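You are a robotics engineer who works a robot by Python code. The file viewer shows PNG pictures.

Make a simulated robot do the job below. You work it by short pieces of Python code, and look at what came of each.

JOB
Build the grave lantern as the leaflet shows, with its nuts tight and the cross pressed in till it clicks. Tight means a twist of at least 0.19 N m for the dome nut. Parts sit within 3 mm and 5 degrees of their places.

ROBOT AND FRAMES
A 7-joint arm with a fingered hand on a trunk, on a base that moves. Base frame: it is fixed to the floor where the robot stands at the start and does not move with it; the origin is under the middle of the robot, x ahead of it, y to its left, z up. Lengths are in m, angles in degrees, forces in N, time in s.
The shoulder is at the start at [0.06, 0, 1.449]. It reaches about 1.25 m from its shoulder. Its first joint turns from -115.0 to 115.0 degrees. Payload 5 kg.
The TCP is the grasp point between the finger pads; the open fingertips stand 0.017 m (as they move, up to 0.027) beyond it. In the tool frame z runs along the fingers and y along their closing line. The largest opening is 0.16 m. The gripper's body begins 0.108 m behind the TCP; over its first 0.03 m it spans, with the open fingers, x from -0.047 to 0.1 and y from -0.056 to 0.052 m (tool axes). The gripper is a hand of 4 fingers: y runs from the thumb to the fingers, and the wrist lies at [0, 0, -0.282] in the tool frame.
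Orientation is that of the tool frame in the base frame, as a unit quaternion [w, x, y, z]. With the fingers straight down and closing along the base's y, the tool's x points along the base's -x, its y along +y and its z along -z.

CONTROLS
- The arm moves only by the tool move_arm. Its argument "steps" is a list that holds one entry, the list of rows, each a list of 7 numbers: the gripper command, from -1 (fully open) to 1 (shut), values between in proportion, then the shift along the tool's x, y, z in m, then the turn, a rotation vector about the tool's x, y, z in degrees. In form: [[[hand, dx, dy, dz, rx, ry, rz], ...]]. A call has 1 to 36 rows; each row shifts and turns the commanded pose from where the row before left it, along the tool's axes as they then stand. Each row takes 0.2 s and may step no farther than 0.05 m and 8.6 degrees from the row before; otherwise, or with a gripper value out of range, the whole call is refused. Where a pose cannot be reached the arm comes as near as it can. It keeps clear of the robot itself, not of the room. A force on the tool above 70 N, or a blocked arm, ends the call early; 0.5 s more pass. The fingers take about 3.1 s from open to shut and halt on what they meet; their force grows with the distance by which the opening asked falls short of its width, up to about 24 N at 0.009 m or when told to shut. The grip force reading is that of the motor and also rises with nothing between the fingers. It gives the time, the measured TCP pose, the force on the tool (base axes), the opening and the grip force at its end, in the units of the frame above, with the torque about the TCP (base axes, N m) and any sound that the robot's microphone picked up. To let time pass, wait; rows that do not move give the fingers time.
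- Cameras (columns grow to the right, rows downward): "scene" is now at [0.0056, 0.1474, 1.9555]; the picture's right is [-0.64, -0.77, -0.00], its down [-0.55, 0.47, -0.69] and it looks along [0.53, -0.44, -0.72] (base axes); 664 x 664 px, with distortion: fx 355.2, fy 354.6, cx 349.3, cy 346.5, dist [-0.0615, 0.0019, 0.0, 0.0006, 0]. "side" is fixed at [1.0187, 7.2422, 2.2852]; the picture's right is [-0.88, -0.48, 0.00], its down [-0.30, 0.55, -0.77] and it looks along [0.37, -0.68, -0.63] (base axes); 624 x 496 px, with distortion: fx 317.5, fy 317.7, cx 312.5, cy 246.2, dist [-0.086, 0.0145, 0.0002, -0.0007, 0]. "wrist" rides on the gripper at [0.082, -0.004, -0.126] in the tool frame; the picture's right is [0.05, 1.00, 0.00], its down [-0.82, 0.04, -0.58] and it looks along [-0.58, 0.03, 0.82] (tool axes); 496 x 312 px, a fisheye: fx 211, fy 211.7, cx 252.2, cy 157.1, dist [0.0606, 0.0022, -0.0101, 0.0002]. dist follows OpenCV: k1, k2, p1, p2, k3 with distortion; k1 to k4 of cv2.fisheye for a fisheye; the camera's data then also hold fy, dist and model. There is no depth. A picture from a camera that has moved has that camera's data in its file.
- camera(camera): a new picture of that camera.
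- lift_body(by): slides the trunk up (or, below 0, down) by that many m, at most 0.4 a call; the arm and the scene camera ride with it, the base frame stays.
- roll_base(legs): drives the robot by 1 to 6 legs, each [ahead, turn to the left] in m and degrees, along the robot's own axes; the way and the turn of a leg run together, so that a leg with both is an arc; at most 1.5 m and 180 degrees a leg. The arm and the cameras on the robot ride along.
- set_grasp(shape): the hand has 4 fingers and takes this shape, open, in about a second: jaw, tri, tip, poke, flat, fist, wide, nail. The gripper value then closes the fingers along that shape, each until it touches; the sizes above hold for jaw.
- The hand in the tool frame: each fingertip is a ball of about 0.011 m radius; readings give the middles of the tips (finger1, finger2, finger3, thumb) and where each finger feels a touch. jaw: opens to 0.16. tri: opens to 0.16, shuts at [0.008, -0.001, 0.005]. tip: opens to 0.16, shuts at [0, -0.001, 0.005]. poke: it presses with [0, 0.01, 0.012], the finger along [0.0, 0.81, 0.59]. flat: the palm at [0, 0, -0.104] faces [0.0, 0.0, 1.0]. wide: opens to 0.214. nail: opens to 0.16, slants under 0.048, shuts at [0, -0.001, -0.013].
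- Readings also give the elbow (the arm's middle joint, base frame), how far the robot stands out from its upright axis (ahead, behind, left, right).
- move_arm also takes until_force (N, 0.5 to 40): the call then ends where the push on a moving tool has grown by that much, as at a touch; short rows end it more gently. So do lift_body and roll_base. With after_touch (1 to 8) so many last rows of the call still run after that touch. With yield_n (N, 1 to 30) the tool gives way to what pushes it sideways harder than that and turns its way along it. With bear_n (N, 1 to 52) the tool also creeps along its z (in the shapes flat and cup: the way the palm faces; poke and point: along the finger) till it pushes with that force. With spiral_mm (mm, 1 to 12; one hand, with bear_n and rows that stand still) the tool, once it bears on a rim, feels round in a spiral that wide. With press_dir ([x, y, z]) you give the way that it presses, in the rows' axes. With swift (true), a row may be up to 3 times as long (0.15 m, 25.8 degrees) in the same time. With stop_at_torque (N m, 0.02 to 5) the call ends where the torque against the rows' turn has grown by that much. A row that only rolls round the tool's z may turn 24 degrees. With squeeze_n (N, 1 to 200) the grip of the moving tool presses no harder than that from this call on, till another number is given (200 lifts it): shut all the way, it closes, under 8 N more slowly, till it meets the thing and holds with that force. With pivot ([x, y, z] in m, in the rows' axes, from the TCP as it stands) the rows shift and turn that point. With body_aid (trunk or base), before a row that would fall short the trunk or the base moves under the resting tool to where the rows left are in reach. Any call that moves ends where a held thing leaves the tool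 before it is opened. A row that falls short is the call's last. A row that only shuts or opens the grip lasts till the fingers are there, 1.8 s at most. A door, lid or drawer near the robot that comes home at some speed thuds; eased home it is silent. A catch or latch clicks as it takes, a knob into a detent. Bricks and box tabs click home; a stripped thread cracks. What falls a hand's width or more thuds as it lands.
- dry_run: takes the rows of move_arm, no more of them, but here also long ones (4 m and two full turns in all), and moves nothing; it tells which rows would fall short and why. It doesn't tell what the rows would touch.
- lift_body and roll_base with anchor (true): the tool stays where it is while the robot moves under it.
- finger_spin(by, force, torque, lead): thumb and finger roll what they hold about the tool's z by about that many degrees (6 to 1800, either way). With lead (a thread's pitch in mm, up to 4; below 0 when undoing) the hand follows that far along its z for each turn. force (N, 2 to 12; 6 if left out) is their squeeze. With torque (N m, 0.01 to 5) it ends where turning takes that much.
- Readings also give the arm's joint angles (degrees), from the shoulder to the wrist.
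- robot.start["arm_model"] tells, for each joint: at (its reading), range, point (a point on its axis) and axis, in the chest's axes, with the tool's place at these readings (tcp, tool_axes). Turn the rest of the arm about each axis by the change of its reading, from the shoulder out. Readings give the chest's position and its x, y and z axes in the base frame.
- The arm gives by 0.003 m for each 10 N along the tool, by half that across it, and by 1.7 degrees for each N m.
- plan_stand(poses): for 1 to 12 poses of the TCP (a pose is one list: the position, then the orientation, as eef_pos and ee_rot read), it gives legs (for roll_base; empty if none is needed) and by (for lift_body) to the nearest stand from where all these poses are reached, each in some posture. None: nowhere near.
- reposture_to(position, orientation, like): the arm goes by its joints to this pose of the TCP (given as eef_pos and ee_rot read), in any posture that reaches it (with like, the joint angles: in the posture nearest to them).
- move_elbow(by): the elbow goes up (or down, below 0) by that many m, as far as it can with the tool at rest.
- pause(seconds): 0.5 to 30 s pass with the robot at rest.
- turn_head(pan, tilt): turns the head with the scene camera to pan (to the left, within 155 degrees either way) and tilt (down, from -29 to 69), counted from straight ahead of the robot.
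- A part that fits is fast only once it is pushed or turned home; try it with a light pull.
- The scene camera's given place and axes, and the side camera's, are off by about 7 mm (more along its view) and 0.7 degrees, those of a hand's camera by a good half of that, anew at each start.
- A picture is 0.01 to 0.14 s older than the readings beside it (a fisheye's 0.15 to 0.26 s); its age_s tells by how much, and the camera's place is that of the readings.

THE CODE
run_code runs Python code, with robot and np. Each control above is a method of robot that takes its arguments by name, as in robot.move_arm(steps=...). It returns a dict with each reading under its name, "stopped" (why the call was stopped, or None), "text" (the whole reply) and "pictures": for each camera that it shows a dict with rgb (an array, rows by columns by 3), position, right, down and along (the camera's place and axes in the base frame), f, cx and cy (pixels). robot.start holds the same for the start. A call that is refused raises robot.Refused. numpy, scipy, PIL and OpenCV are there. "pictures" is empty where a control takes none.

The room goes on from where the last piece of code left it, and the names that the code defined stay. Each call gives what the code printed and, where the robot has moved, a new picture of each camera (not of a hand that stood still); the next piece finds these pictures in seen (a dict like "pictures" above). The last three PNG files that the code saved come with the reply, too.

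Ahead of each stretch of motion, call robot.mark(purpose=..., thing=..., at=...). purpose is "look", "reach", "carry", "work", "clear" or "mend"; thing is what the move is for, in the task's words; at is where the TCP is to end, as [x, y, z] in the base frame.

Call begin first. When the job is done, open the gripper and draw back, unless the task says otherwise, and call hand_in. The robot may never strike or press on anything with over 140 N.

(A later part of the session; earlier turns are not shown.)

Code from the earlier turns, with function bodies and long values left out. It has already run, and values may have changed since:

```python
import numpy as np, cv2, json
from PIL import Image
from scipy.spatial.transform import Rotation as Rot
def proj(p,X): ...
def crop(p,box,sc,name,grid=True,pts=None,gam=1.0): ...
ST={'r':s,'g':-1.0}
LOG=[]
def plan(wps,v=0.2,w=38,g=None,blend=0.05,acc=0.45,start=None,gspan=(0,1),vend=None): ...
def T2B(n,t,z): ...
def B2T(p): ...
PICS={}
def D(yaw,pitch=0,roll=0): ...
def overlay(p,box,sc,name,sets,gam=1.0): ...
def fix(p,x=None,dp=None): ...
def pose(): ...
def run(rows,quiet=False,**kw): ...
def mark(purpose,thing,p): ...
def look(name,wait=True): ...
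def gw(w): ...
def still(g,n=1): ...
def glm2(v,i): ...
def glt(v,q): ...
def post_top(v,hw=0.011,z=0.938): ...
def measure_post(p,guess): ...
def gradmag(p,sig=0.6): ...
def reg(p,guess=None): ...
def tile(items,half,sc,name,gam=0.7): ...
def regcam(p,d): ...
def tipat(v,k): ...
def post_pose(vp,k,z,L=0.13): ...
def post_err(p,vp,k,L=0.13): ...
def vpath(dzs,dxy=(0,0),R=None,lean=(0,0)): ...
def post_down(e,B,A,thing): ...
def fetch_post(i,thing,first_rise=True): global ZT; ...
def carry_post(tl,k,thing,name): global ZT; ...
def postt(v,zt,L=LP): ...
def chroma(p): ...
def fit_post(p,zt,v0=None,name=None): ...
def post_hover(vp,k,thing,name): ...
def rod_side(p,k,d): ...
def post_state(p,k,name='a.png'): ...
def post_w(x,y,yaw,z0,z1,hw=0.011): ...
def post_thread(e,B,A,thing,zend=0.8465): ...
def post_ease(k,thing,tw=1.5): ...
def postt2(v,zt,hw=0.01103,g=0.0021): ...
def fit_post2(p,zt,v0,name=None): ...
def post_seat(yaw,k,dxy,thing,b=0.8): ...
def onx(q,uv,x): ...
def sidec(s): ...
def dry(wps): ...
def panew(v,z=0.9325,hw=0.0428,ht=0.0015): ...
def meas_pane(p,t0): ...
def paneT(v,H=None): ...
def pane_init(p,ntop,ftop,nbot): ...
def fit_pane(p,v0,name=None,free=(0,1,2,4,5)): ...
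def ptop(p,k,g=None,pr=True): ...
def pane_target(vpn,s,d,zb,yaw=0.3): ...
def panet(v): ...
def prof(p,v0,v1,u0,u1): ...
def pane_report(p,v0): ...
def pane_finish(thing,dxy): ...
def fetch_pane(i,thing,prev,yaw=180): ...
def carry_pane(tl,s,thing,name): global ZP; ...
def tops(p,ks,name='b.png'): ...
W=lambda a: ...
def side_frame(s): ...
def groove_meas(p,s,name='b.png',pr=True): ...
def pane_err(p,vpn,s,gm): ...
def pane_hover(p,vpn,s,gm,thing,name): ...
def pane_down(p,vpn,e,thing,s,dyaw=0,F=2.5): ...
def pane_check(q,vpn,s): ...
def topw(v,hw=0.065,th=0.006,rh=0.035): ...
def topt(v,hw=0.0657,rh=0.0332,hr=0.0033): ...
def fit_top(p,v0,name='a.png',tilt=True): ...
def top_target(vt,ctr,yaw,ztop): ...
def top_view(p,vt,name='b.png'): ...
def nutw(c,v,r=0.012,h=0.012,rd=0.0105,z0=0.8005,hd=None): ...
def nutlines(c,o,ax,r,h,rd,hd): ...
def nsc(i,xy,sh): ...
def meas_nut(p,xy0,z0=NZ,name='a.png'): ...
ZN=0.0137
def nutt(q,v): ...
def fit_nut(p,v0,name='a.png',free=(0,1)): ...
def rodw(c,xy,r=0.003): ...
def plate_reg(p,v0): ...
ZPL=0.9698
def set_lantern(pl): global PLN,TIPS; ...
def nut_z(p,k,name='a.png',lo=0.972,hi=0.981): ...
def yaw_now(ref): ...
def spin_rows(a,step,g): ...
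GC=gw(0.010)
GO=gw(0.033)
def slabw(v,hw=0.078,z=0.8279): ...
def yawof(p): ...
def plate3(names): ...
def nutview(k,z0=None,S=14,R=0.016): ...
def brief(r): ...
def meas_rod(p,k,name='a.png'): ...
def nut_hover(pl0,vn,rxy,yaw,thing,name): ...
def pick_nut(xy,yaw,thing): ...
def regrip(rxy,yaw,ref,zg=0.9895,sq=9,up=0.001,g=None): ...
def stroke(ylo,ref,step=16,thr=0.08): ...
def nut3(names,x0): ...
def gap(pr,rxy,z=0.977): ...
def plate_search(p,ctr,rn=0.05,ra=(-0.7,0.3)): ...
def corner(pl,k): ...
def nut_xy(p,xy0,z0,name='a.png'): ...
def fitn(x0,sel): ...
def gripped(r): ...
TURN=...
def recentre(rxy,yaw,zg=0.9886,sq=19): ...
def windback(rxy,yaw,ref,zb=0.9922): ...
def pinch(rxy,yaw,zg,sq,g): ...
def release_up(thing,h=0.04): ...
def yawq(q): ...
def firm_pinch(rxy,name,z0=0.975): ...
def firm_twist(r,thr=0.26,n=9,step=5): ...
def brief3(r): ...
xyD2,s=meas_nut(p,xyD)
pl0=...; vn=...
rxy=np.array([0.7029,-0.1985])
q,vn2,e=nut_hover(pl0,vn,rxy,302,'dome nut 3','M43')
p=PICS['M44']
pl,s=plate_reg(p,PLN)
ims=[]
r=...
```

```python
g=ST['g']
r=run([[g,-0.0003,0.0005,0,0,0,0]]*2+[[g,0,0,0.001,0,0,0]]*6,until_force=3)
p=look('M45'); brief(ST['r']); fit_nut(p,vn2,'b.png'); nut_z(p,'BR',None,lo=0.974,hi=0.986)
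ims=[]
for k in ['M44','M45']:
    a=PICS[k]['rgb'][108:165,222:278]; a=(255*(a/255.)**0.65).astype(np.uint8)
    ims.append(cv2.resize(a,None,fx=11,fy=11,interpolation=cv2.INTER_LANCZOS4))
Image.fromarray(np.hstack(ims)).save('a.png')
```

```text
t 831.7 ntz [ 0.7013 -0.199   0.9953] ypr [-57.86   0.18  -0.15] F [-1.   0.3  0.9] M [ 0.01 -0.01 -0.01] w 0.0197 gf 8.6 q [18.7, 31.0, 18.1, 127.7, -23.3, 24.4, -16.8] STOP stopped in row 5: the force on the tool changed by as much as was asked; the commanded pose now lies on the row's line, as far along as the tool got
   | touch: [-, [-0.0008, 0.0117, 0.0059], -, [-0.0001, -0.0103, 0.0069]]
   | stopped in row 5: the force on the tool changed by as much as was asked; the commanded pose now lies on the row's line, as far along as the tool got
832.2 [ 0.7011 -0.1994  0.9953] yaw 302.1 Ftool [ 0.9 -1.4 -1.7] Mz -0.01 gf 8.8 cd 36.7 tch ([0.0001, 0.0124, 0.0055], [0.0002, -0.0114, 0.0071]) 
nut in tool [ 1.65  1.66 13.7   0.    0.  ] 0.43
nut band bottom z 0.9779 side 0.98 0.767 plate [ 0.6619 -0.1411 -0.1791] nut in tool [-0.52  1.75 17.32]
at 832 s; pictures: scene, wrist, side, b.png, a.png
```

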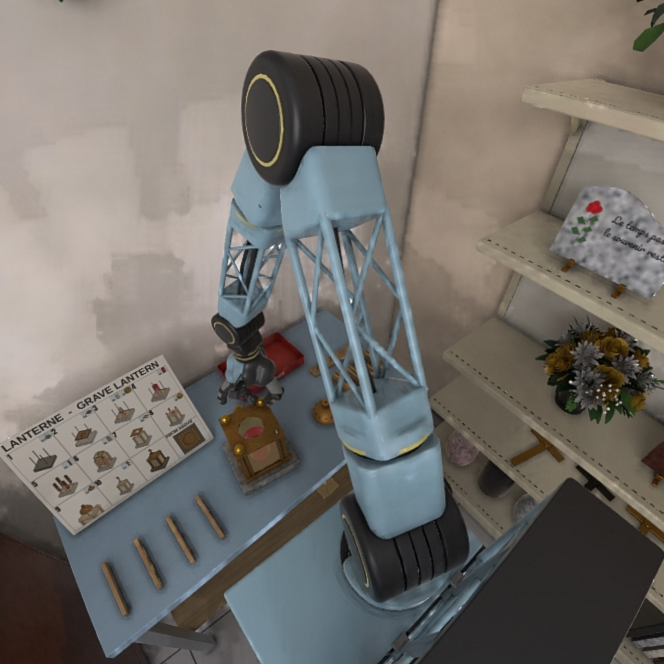

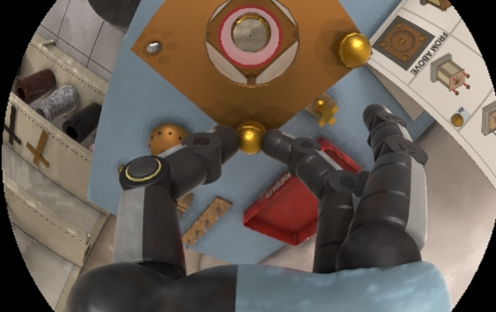

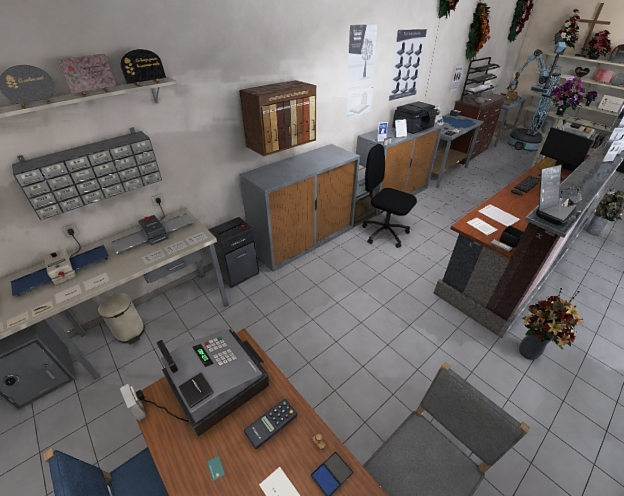

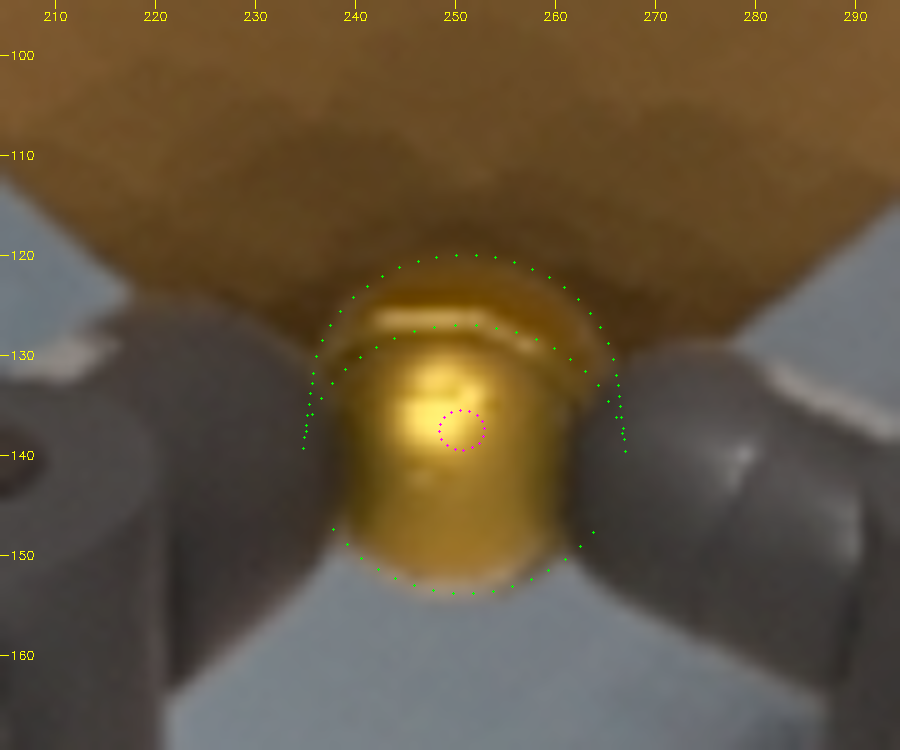

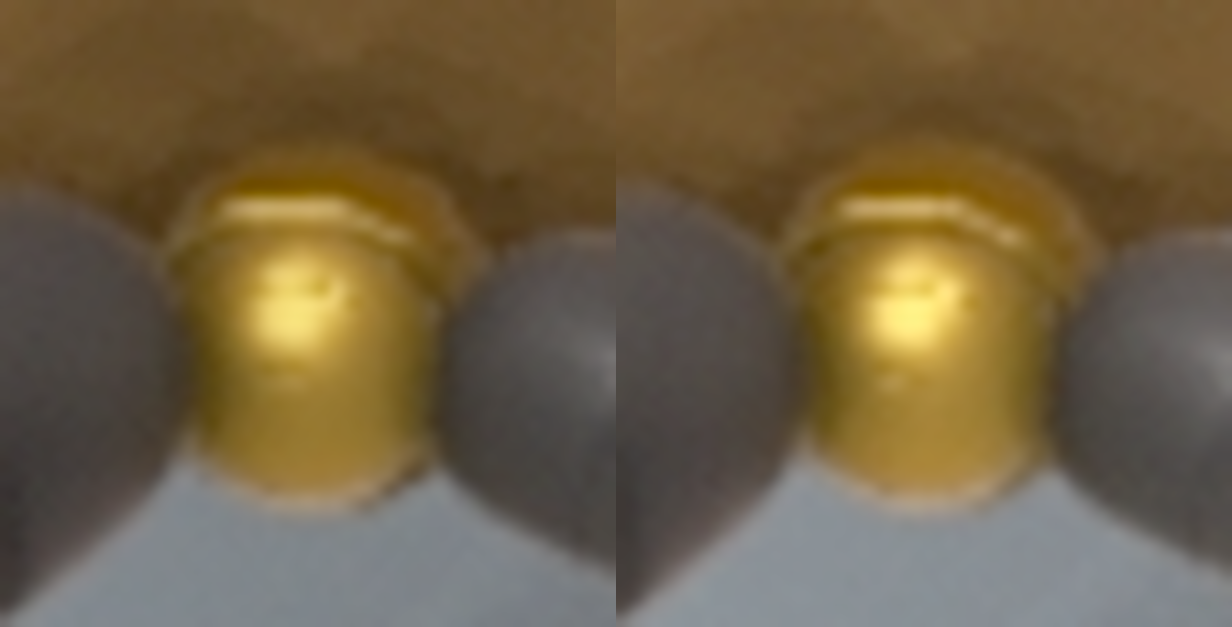

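```python
r=run(still(gw(0.031)),quiet=True); brief(r)
p=look('M46'); nut_z(p,'BR',None,lo=0.974,hi=0.986); 
for z in (0.0137,0.0175): fit_nut(p,[-0.0004+(0.0175-z)*0.5,0.001,z,0,0],None,free=(0,1,3,4))
ims=[]
for k in ['M45','M46']:
    a=PICS[k]['rgb'][108:165,222:278]; a=(255*(a/255.)**0.65).astype(np.uint8)
    ims.append(cv2.resize(a,None,fx=11,fy=11,interpolation=cv2.INTER_LANCZOS4))
Image.fromarray(np.hstack(ims)).save('a.png')
```

```text
833.7 [ 0.7013 -0.1994  0.9952] yaw 302.1 Ftool [ 0.2 -0.  -0.3] Mz -0.01 gf 0.1 cd 51.7 tch None 
nut band bottom z 0.9774 side 1.07 0.877 plate [ 0.662  -0.1414 -0.181 ] nut in tool [-0.42  1.79 17.61]
nut in tool [ 1.57  1.35 13.7   1.74  0.41] 0.591
nut in tool [-0.69  1.67 17.5  -0.72  0.1 ] 0.612
at 834 s; pictures: scene, wrist, side, a.png
```

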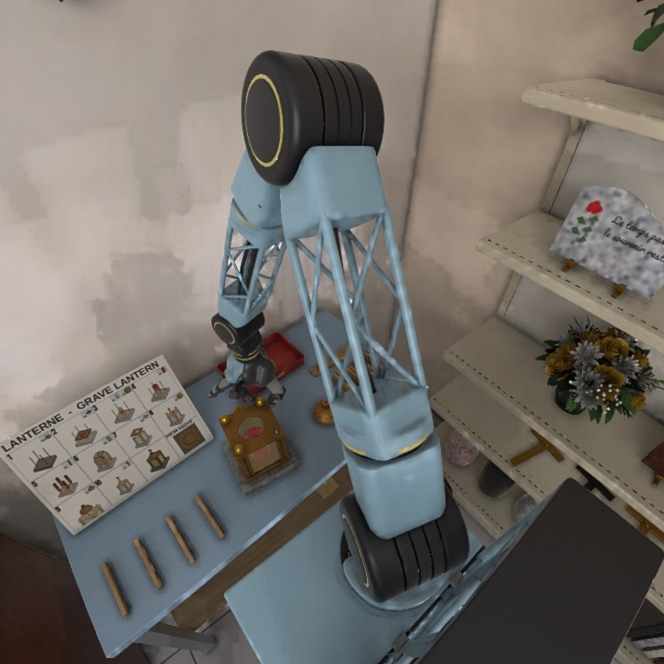

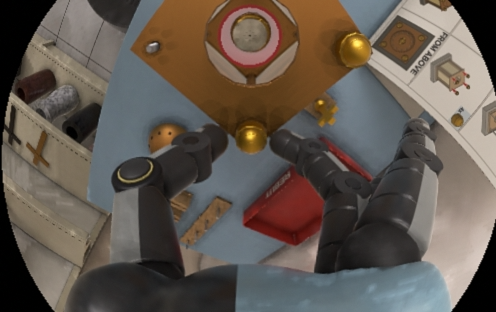

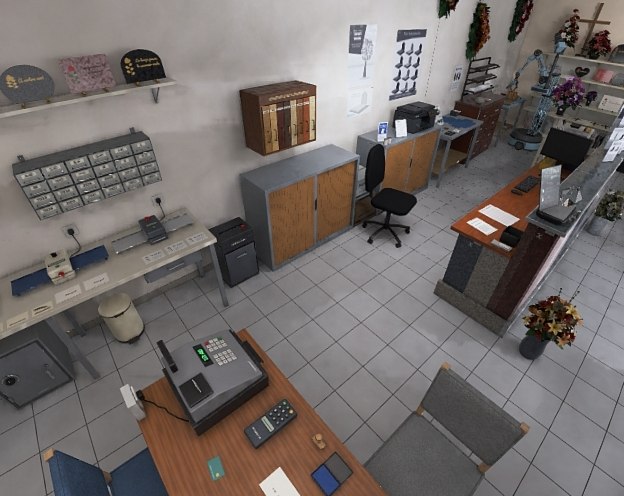

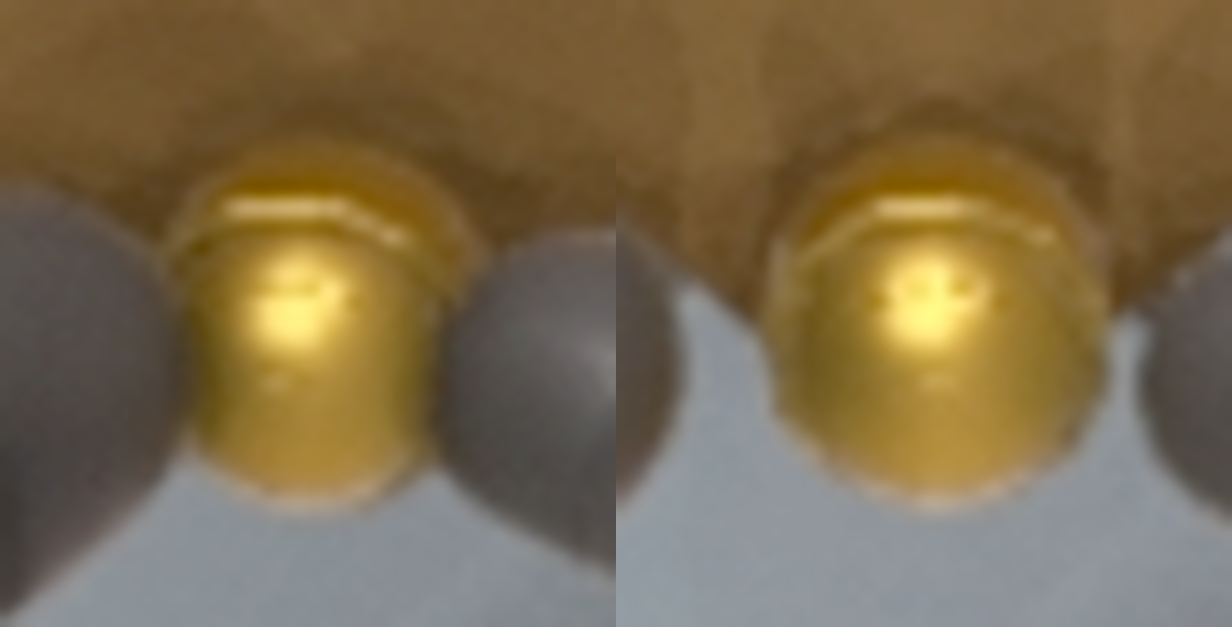

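```python
def windback(rxy,yaw,ref,zb=0.9925):
    y0=yaw_now(ref); p0,R0=pose()
    r=run([[GO,0,0,float(-np.clip(zb-p0[2],0,0.004)),0,0,0]]+still(GO),quiet=True)
    t=r.get('touch')
    if (t and any(x is not None for x in t)) or np.linalg.norm(r['contact_force'])>3.5: brief(r); raise RuntimeError('not free')
    p0,R0=pose(); d=R0.T@(T2B(*rxy,max(zb,p0[2]))-p0); tilt=np.degrees(Rot.from_matrix(R0.T@D(y0)).as_rotvec())
    first=[[GO,*map(float,d),float(tilt[0]),float(tilt[1]),-6.0 if p0[2]>0.9908 else 0.0]]
    r=run(first+spin_rows(-(yaw-y0+first[0][6]),21,GO),quiet=True,stop_at_torque=0.25)
    t=r.get('touch')
    if r['stopped'] or (t and any(x is not None for x in t)) or np.linalg.norm(r['contact_force'])>3.5: brief(r); raise RuntimeError('met something')
    return r
def rundown(rxy,yhi,ylo,zs,first_back=True,thr=0.09):
    global TURN
    for i,zg in enumerate(zs):
        if i or first_back: windback(rxy,yhi,ylo)
        r=pinch(rxy,yhi,zg,8,GC)
        if not gripped(r): print('no grip'); return r
        y0=yaw_now(yhi); r=stroke(ylo,yhi,step=16,thr=thr); TURN+=y0-yaw_now((yhi+ylo)/2)
        if r['stopped'] or not gripped(r): return r
    return r
p=PICS['M46']; rxy=B2T(p['tp']+p['tR']@np.array([-0.0005,0.0016,0.0175]))[:2]; print(rxy)
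mark('work','dome nut 3',T2B(*rxy,0.989)); TURN=0
r=rundown(rxy,302,123,[0.9910,0.9908,0.9906],first_back=False); print(TURN)
p=look('M47'); u,v=gap(('M46','M47'),rxy,0.977)
```

```text
[ 0.7029 -0.1994]
836.2 [ 0.7032 -0.1993  0.9908] yaw 302.1 Ftool [ 0.  -0.2  0.1] Mz -0.02 gf 8.2 cd 42.0 tch ([-0.0003, 0.0108, 0.0063], [0.0002, -0.0121, 0.004]) 
839.2 [ 0.7039 -0.1983  0.9906] yaw 122.2 Ftool [-2.5  1.   0.5] Mz 0.06 gf 7.8 cd 42.7 tch ([-0.0003, 0.0124, 0.0066], [0.0007, -0.0104, 0.0041]) 
844.8 [ 0.7028 -0.1996  0.9905] yaw 302.7 Ftool [-0.  -0.6  0.3] Mz 0.01 gf 8.0 cd 42.5 tch ([-0.0004, 0.0121, 0.0062], [0.0009, -0.0108, 0.0042]) 
848.0 [ 0.7024 -0.1995  0.9903] yaw 122.8 Ftool [-2.9 -2.8  0.4] Mz 0.04 gf 8.3 cd 41.7 tch ([-0.0008, 0.0114, 0.006], [0.0017, -0.0112, 0.004]) 
853.4 [ 0.7032 -0.1993  0.9908] yaw 302.1 Ftool [ 0.1 -0.3 -0.6] Mz 0.03 gf 8.0 cd 43.6 tch ([-0.0013, 0.0109, 0.0058], [0.0004, -0.0116, 0.0041]) 
856.4 [ 0.7034 -0.1999  0.991 ] yaw 122.3 Ftool [-3.1  2.1  0.1] Mz 0.03 gf 7.7 cd 41.9 tch ([-0.0008, 0.0115, 0.0061], [0.0014, -0.0119, 0.003]) 
539.6212360484964
('M46', 'M47') [ 0.7029 -0.1992  0.9772] 0.679 plate [ 0.6617 -0.1412 -0.1818  0.9707] gap 6.5
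at 857 s; pictures: scene, wrist, side
```

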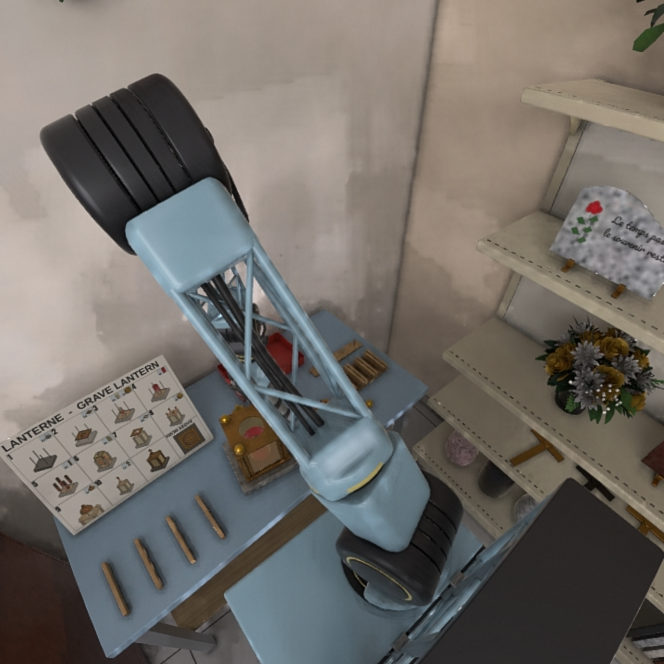

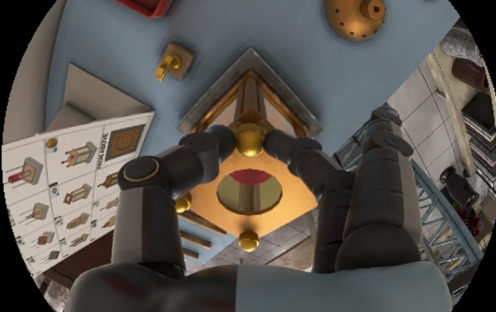

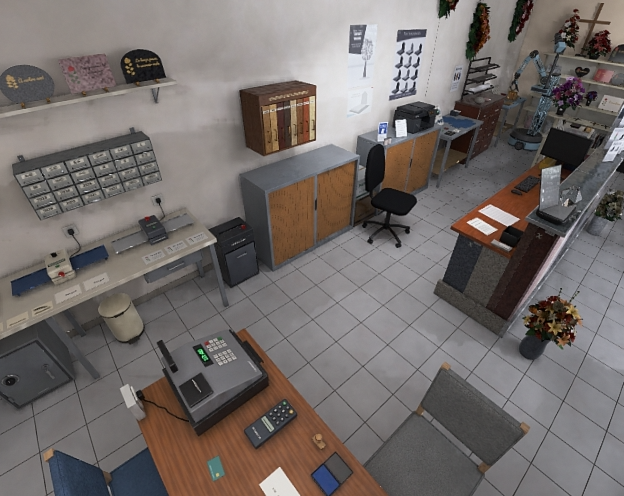

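```python
rxy=np.array([0.7029,-0.1993])
r=rundown(rxy,302,123,[0.9902,0.9899,0.9896],thr=0.07); print(TURN)
p=look('M48'); nut_z(PICS['M47'],'BR',None,lo=0.969,hi=0.983); nut_z(p,'BR','a.png',lo=0.969,hi=0.983)
```

```text
862.3 [ 0.703  -0.1995  0.9904] yaw 302.7 Ftool [ 0.2  0.4 -0.1] Mz 0.02 gf 8.3 cd 41.1 tch ([-0.0007, 0.0125, 0.0061], [0.0014, -0.0116, 0.0033]) 
865.4 [ 0.7024 -0.1996  0.9903] yaw 122.8 Ftool [-3.6 -1.4 -1.2] Mz 0.03 gf 8.1 cd 40.8 tch ([-0.0011, 0.0111, 0.006], [0.001, -0.0124, 0.0048]) 
870.6 [ 0.7028 -0.1997  0.9903] yaw 302.4 Ftool [-0.4  0.8 -0. ] Mz 0.01 gf 8.3 cd 42.1 tch ([-0.0016, 0.0118, 0.0065], [-0.0002, -0.0131, 0.0051]) 
873.6 [ 0.7034 -0.1996  0.9903] yaw 122.4 Ftool [-4.1  1.1  0.8] Mz -0.02 gf 8.1 cd 42.1 tch ([-0.0012, 0.012, 0.0068], [0.001, -0.0123, 0.0055]) 
879.3 [ 0.7034 -0.2     0.9894] yaw 302.7 Ftool [-0.6  0.9  0.4] Mz 0.0 gf 7.9 cd 42.7 tch ([-0.0012, 0.0115, 0.0062], [0.001, -0.0111, 0.0035]) 
882.4 [ 0.7031 -0.2     0.9896] yaw 122.1 Ftool [-2.  -1.8  0. ] Mz 0.0 gf 8.0 cd 39.3 tch ([-0.0006, 0.0112, 0.0059], [0.0008, -0.0128, 0.0039]) 
1080.0456852504074
nut band bottom z 0.9746 side -1.49 0.525 plate [ 0.6605 -0.1403 -0.1779] nut in tool [-1.76  0.12 16.23]
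nut band bottom z 0.974 side -1.37 0.496 plate [ 0.6614 -0.1412 -0.1863] nut in tool [-1.13 -0.29 15.3 ]
at 883 s; pictures: scene, wrist, side, a.png
```

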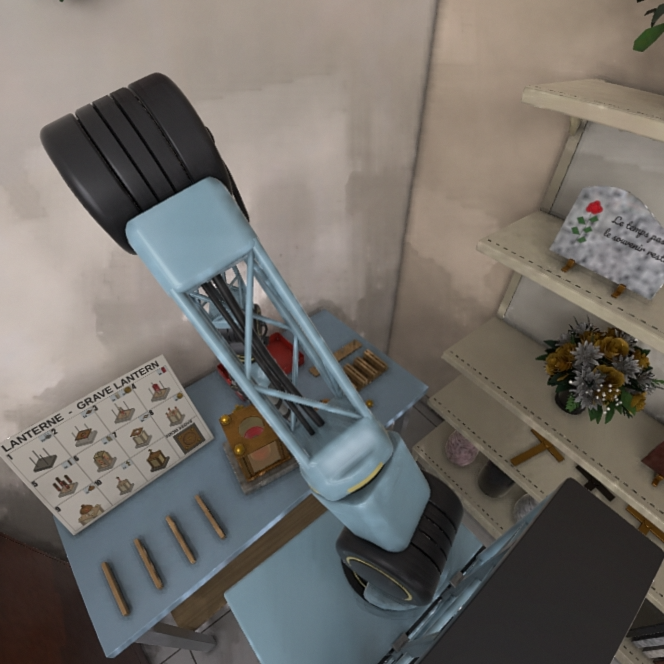

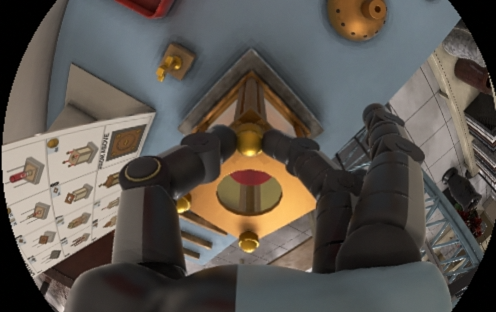

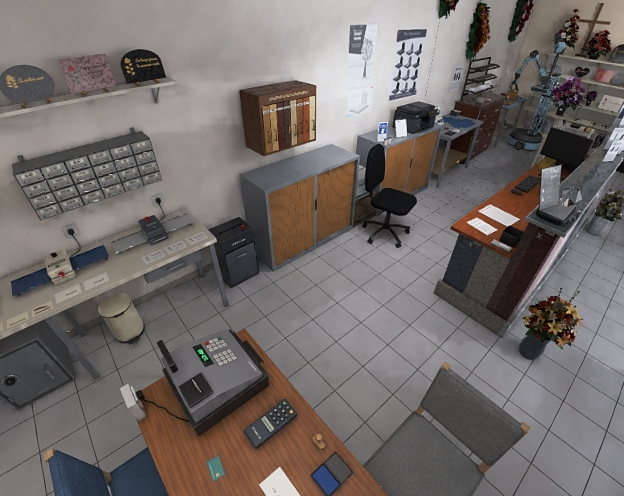

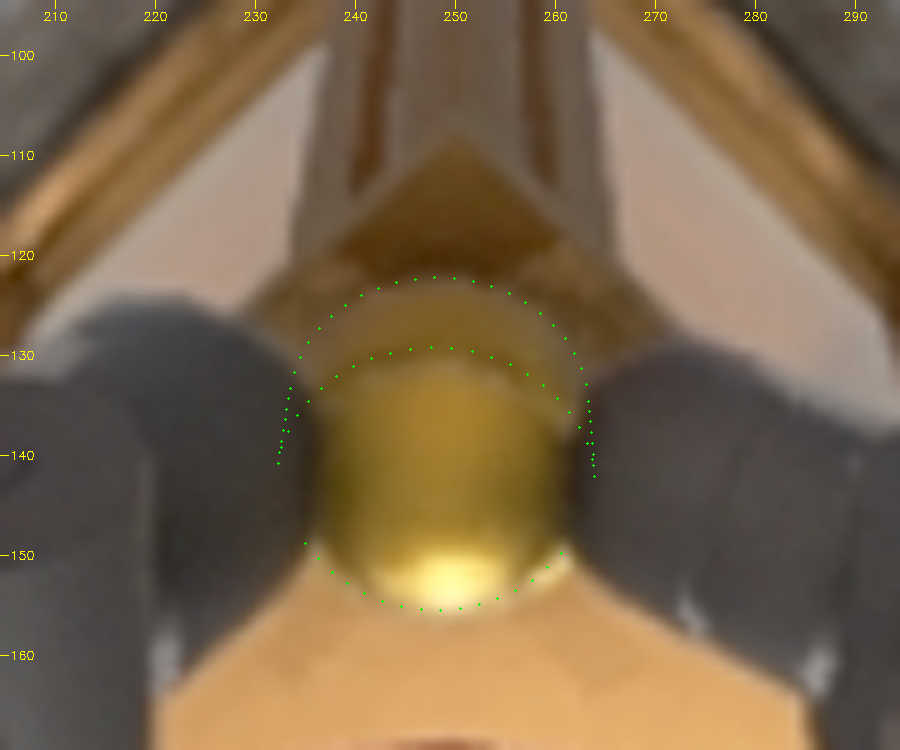

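```python
def rundown(rxy,yhi,ylo,zs,first_back=True,thr=0.09,sq=8,step=16):
    global TURN
    for i,zg in enumerate(zs):
        if i or first_back: windback(rxy,yhi,ylo)
        r=pinch(rxy,yhi,zg,sq,GC)
        if not gripped(r): print('no grip'); return r
        y0=yaw_now(yhi); r=stroke(ylo,yhi,step=step,thr=thr); TURN+=y0-yaw_now((yhi+ylo)/2)
        if r['stopped'] or not gripped(r): return r
    return r
r=rundown(rxy,302,123,[0.9894,0.9892,0.9891],thr=0.07,sq=10,step=13); print(TURN)
p=look('M49'); brief(ST['r']); xy=nut_xy(p,rxy,0.975)
```

```text
888.4 [ 0.7014 -0.2006  0.9907] yaw 302.4 Ftool [-0.4  0.5  0.7] Mz -0.01 gf 10.1 cd 40.8 tch ([-0.0012, 0.0145, 0.0065], [0.0007, -0.0098, 0.0056]) 
892.0 [ 0.7034 -0.1996  0.9908] yaw 122.6 Ftool [-2.9 -2.   0.6] Mz 0.04 gf 10.4 cd 40.7 tch ([-0.0017, 0.0115, 0.0063], [0.0008, -0.0103, 0.0062]) 
892.8 [ 0.7019 -0.2009  0.9918] yaw 122.9 Ftool [-0.9 -0.6 -0.1] Mz 0.02 gf 0.0 cd 45.1 tch (None, [0.0014, -0.0131, 0.0076]) 
Traceback (most recent call last):
  File "code235", line 11, in <module>
    r=rundown(rxy,302,123,[0.9894,0.9892,0.9891],thr=0.07,sq=10,step=13); print(TURN)
  File "code235", line 5, in rundown
    if i or first_back: windback(rxy,yhi,ylo)
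                        ~~~~~~~~^^^^^^^^^^^^^
  File "code233", line 6, in windback
    if (t and any(x is not None for x in t)) or np.linalg.norm(r['contact_force'])>3.5: brief(r); raise RuntimeError('not free')
                                                                                                  ^^^^^^^^^^^^^^^^^^^^^^^^^^^^^^
RuntimeError: not free
at 893 s; pictures: scene, wrist, side
```

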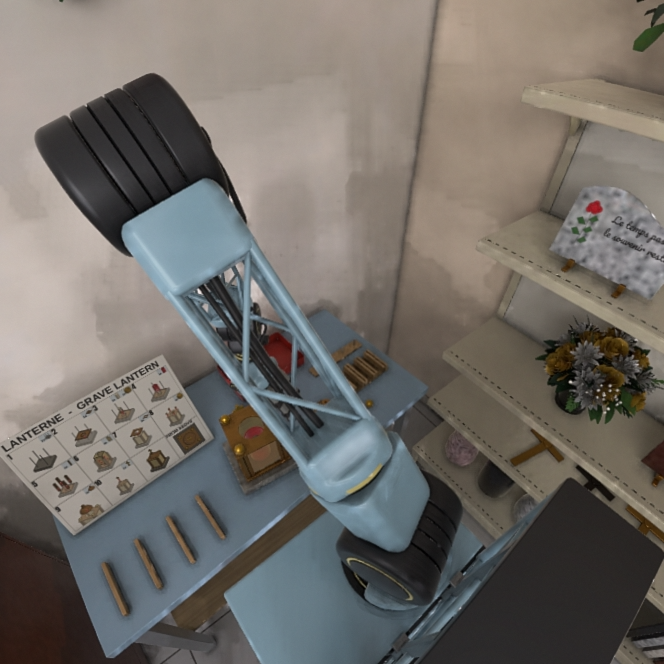

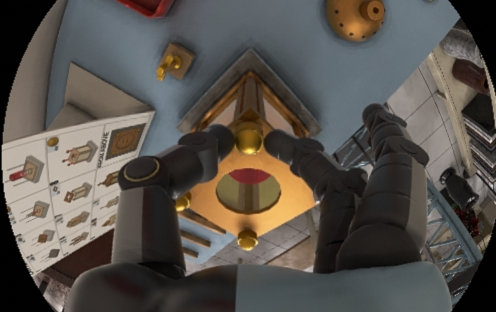

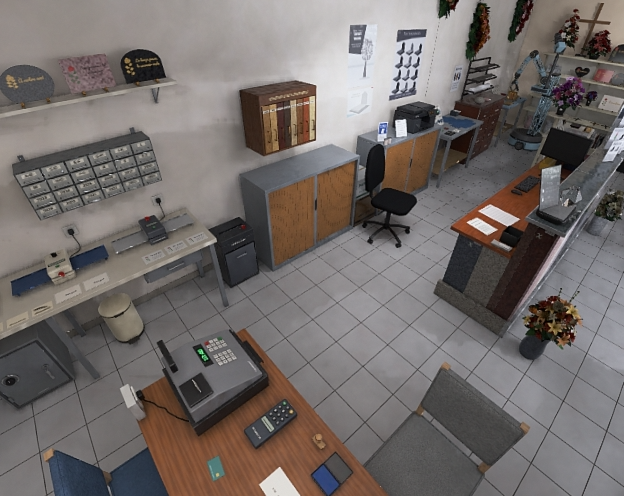

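```python
def cdof(r): f=r['fingertips']; return f[1][1]-f[3][1]
def windback(rxy,yaw,ref,zb=0.9925):
    y0=yaw_now(ref); p0,R0=pose()
    r=run([[GO,0,0,float(-np.clip(zb-p0[2],0,0.004)),0,0,0]]+still(GO),quiet=True) if ST['g']!=GO else ST['r']
    if cdof(r)<0.052: r=run(still(GO,3),quiet=True)
    t=r.get('touch')
    if (t and any(x is not None for x in t)) or np.linalg.norm(r['contact_force'])>3.5: brief(r); raise RuntimeError('not free')
    p0,R0=pose(); d=R0.T@(T2B(*rxy,max(zb,p0[2]))-p0); tilt=np.degrees(Rot.from_matrix(R0.T@D(y0)).as_rotvec())
    first=[[GO,*map(float,d),float(tilt[0]),float(tilt[1]),-6.0 if p0[2]>0.9908 else 0.0]]
    r=run(first+spin_rows(-(yaw-y0+first[0][6]),21,GO),quiet=True,stop_at_torque=0.25)
    t=r.get('touch')
    if r['stopped'] or (t and any(x is not None for x in t)) or np.linalg.norm(r['contact_force'])>3.5: brief(r); raise RuntimeError('met something')
    return r
print(TURN)
r=rundown(rxy,302,123,[0.9890,0.9890],thr=0.07,sq=10,step=13); print(TURN)
p=look('M49'); brief(ST['r']); xy=nut_xy(p,rxy,0.975)
```

```text
1259.852324954722
898.6 [ 0.7028 -0.1994  0.9889] yaw 302.2 Ftool [  2.1  -5.  -31.8] Mz -0.05 gf 10.0 cd 34.5 tch None 
no grip
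1259.852324954722
899.1 [ 0.7025 -0.1997  0.9889] yaw 302.2 Ftool [ 0.  -0.2 -0.7] Mz 0.0 gf 9.9 cd 34.5 tch ([-0.0002, 0.0121, 0.005], [0.0001, -0.0111, 0.0048]) 
nut [ 0.7031 -0.1995] 0.805 tool [-0.02  0.63 13.95]
at 899 s; pictures: scene, wrist, side, a.png
```

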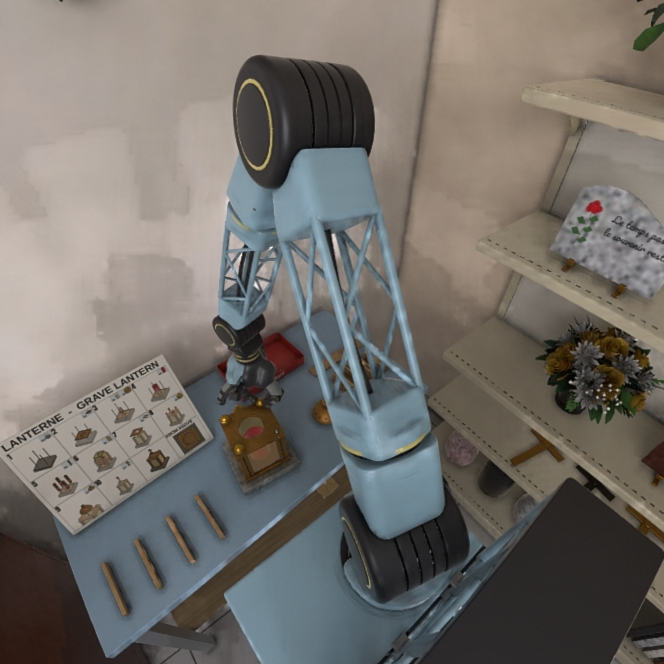

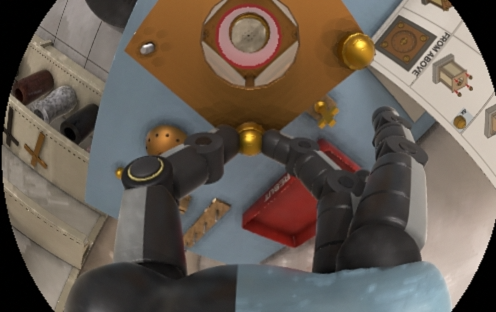

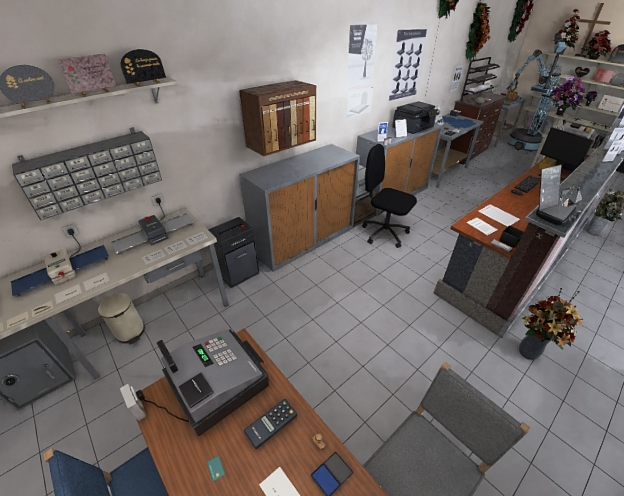

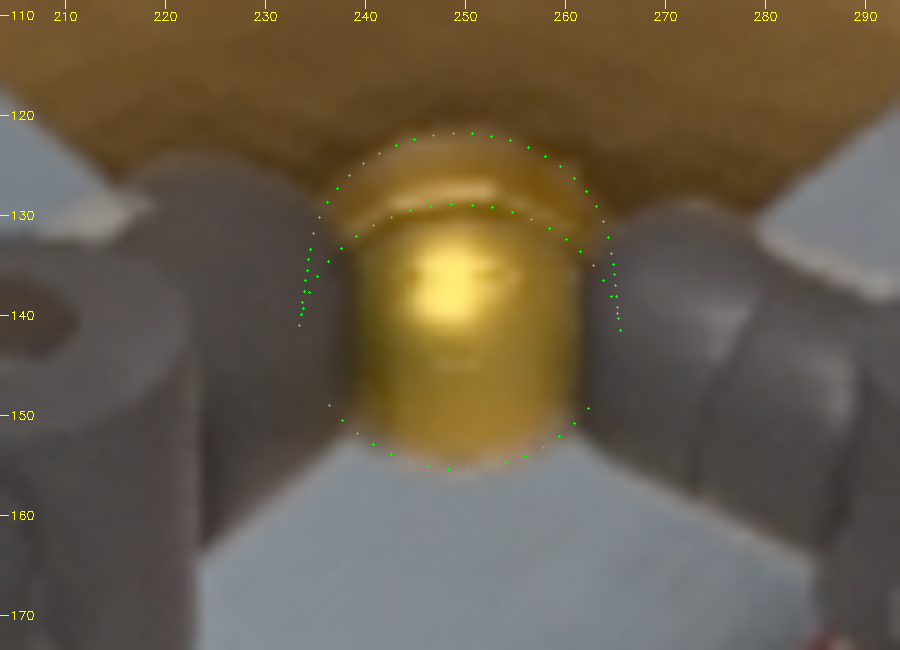

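```python
y0=yaw_now(302); r=stroke(123,302,step=13,thr=0.07); TURN+=y0-yaw_now(212); print(TURN)
if not r['stopped']: r=rundown(rxy,302,123,[0.9890],thr=0.07,sq=10,step=13); print(TURN)
p=look('M50'); brief(ST['r']); xy=nut_xy(p,rxy,0.975)
```

```text
902.6 [ 0.703  -0.1984  0.9887] yaw 122.6 Ftool [-1.6 -2.8  0.2] Mz 0.0 gf 10.3 cd 34.5 tch ([-0.0001, 0.0125, 0.0052], [0.0002, -0.0115, 0.0044]) 
1439.3785223744499
909.2 [ 0.7028 -0.1995  0.989 ] yaw 302.2 Ftool [-0.2  1.9 -0.2] Mz 0.01 gf 9.4 cd 35.6 tch ([-0.0005, 0.0121, 0.0067], [0.0003, -0.0105, 0.0033]) 
913.1 [ 0.7042 -0.2002  0.9914] yaw 132.7 Ftool [ 3.   0.5 -0.9] Mz 0.03 gf 9.9 cd 37.8 tch ([-0.0021, 0.0119, 0.0069], [0.0006, -0.0117, 0.0078]) stopped in row 15: the torque grew by the amount asked; the commanded pose is now the measured one
1608.8658195798123
913.6 [ 0.7038 -0.2     0.9914] yaw 132.7 Ftool [ 3.5 -0.8 -1.9] Mz 0.02 gf 9.9 cd 37.8 tch ([-0.0023, 0.0126, 0.0069], [0.0002, -0.0117, 0.0076]) 
nut [ 0.703  -0.1999] 0.441 tool [-0.7   0.61 16.45]
at 914 s; pictures: scene, wrist, side, a.png
```

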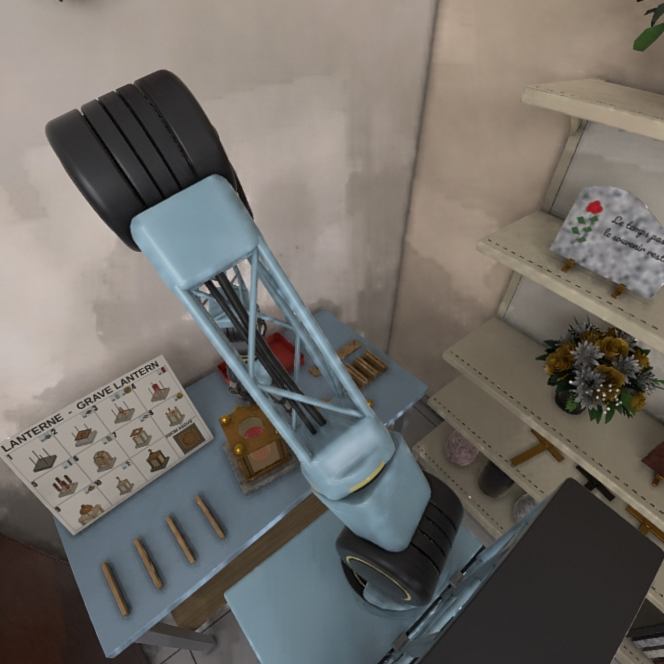

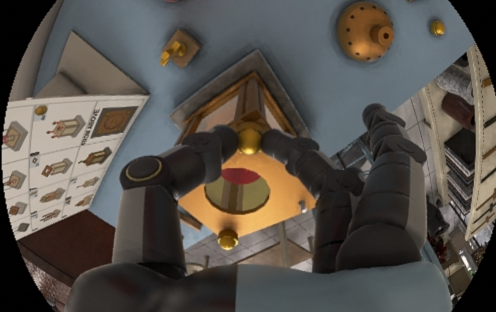

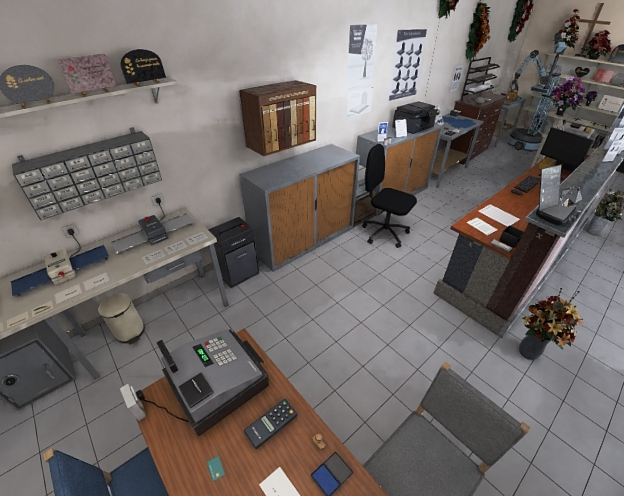

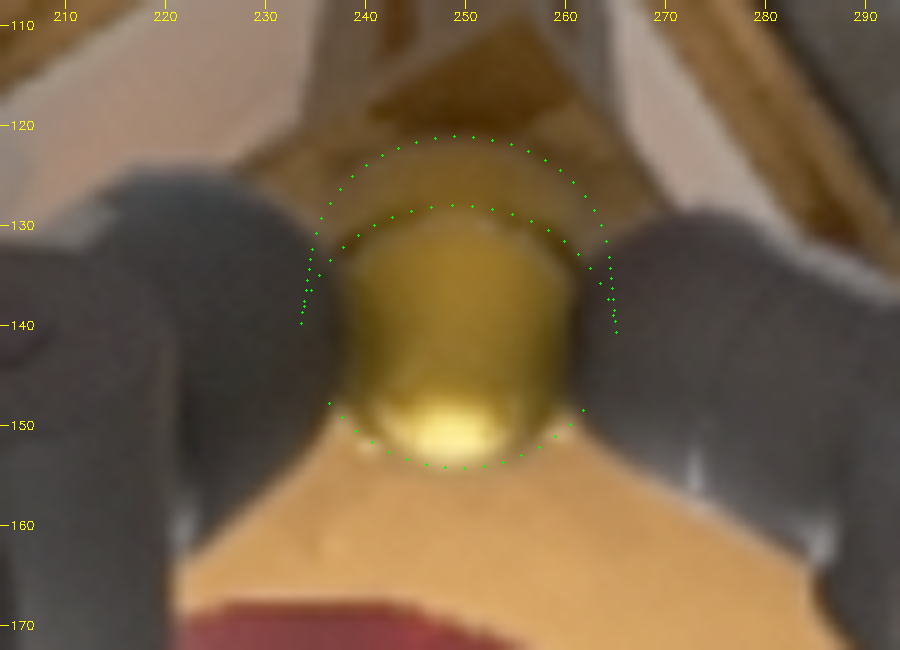

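```python
def nut_torque(r,p=None,tl=None):
    R=pose()[1]; F=R.T@np.array(r.get('mean force') or r['contact_force']); M=R.T@np.array(r['moment'])
    return -(M[2]-(tl[0]*F[1]-tl[1]*F[0]))
def read_hold(rxy,name,r):
    m0=r['moment'][2]; p=look(name); q=ST['r']; xy=nut_xy(p,rxy,0.975,None); tl=p['tR'].T@(T2B(*xy,0.975)-p['tp'])
    T=nut_torque(q,p,tl); T=T+(m0-q['moment'][2])/2; brief(q); print('   held torque',round(T,3),'mean F',(p['tR'].T@np.array(q['mean force'])).round(1)); return T,tl
rxy=np.array([0.7030,-0.1996]); mark('work','dome nut 3',T2B(*rxy,0.988))
windback(rxy,265,133)
r,xy=firm_pinch(rxy,'M51')
r=run(still(ST['g'],1)+[[ST['g'],0,0,0.0011,0,0,0]]*2,quiet=True); brief(r)
T,tl=read_hold(rxy,'M52',r)
```

```text
nut [ 0.7033 -0.1986] 0.786 tool [ 1.16  0.54 16.53]
919.4 [ 0.7031 -0.1988  0.9883] yaw 265.2 Ftool [ 1.   1.5 -0.1] Mz 0.06 gf 23.8 cd 41.5 tch ([-0.0015, 0.0118, 0.005], [-0.0002, -0.0125, 0.004]) 
920.2 [ 0.7033 -0.1992  0.9882] yaw 265.2 Ftool [ 1.2  1.1 -2.7] Mz 0.06 gf 24.5 cd 41.5 tch ([-0.0016, 0.0126, 0.0051], [0.0001, -0.0132, 0.0045]) 
nut [ 0.7029 -0.1994] 0.764 tool [-0.5  -0.18 12.91]
920.7 [ 0.7031 -0.1989  0.9879] yaw 265.2 Ftool [ 1.9  2.  -3.6] Mz 0.05 gf 24.0 cd 41.5 tch ([-0.0007, 0.0126, 0.0057], [-0.0003, -0.0139, 0.0039]) 
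   held torque 0.054 mean F [ 2.   2.1 -3.3]
at 921 s; pictures: scene, wrist, side
```

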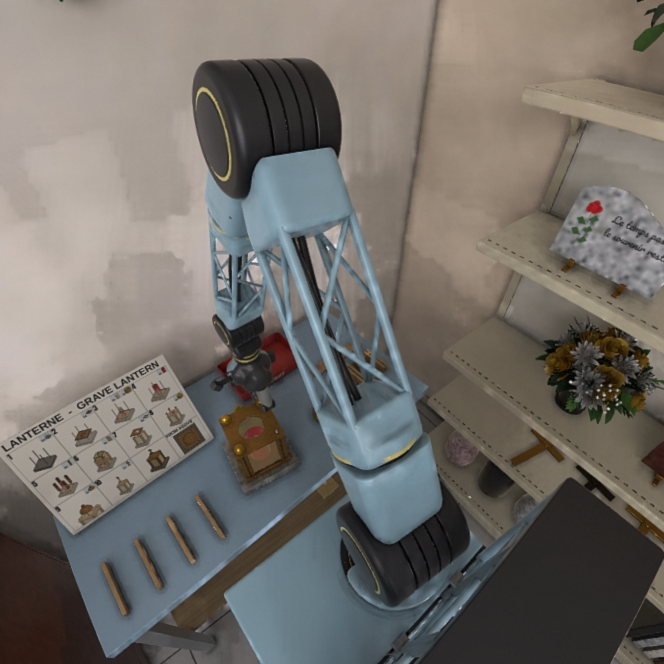

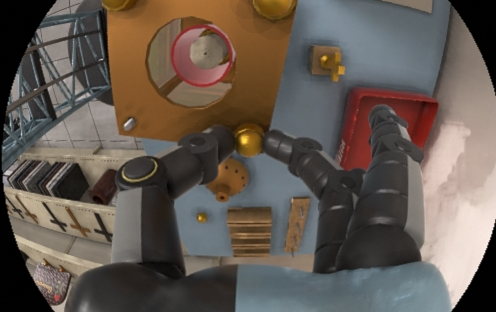

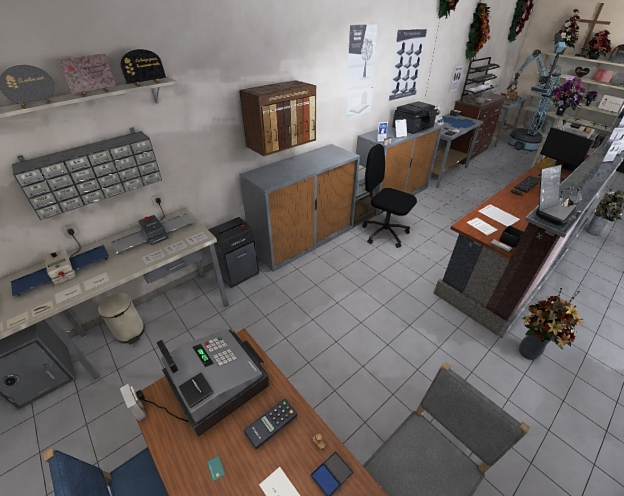

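```python
def twist(a,d=(0,0,0),thr=0.33,step=5):
    g=ST['g']; rows=spin_rows(a,step,g)
    for i in range(min(2,len(rows))): rows[i][1:4]=[float(x)/min(2,len(rows)) for x in d]
    r=run(rows,stop_at_torque=thr,quiet=True); brief(r); return r
r=twist(30,d=(-0.0003,0.0003,0.001))
T,tl=read_hold(rxy,'M53',r)
```

```text
922.6 [ 0.7055 -0.1963  0.986 ] yaw 235.2 Ftool [11.9  0.6 -2.2] Mz 0.0 gf 23.6 cd 16.6 tch ([-0.0043, 0.0037, 0.0032], [-0.0052, -0.0062, 0.0017]) 
nut [ 0.7053 -0.2025] 0.363 tool [-5.47  4.23 11.17]
923.1 [ 0.7049 -0.1956  0.9862] yaw 235.2 Ftool [14.1 -1.1 -4.7] Mz 0.0 gf 0.1 cd 15.3 tch None 
   held torque -0.06 mean F [14.   0.1 -2.5]
at 923 s; pictures: scene, wrist, side
```

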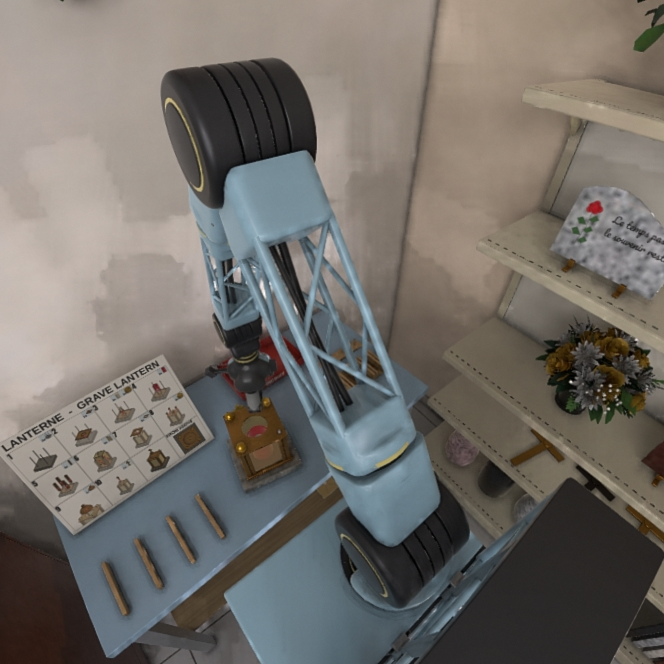

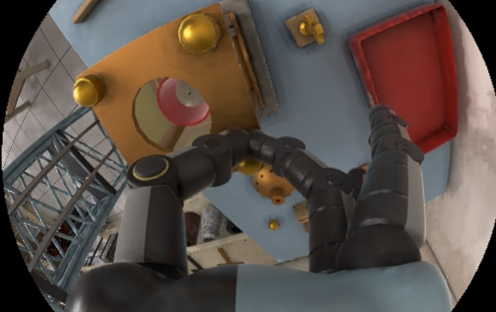

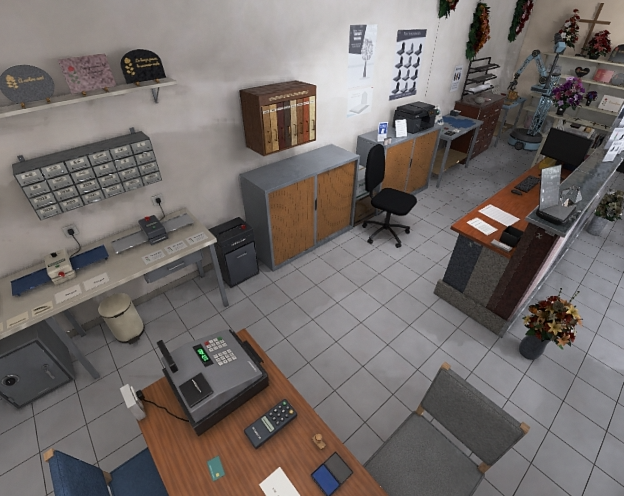

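```python
p0,R0=pose(); mark('mend','dome nut 3',p0+[0,0,0.006])
r=run([[gw(0.012),0.003,0,-0.003,0,0,0],[gw(0.024),0.001,0,-0.003,0,0,0]]+still(GO),quiet=True); brief(r)
p=look('M54'); brief(ST['r']); c=fix(p)
best=max((plate_reg(p,PLN+[a,b,w]) for a,b,w in [(0,0,0),(-0.002,-0.004,-0.05),(-0.004,-0.008,-0.1),(-0.002,-0.008,-0.03),(0.001,-0.004,-0.1)]),key=lambda x:x[1]); print(best,PLN)
pl=best[0]; xy=nut_xy(p,corner(pl,'BR'),0.975,'b.png')
overlay(p,(60,0,310,200),4,'a.png',[np.vstack([proj(c,l) for l in topw([*pl,ZPL],hw=0.0657,rh=0.0332)[:5]])],gam=0.7)
```

```text
924.5 [ 0.7055 -0.196   0.9902] yaw 235.1 Ftool [-0.7 -0.7 -0.6] Mz 0.01 gf 0.2 cd 56.3 tch None 
925.0 [ 0.7057 -0.1962  0.9905] yaw 235.1 Ftool [-0.3  0.1  0.2] Mz -0.03 gf 0.0 cd 56.3 tch None 
(array([ 0.6592, -0.151 , -0.269 ]), np.float64(0.4490023888592651)) [ 0.6627 -0.1408 -0.1709]
nut [ 0.6953 -0.2126] 0.671 tool [-19.44   0.82  15.53]
at 925 s; pictures: scene, wrist, side, b.png, a.png
```

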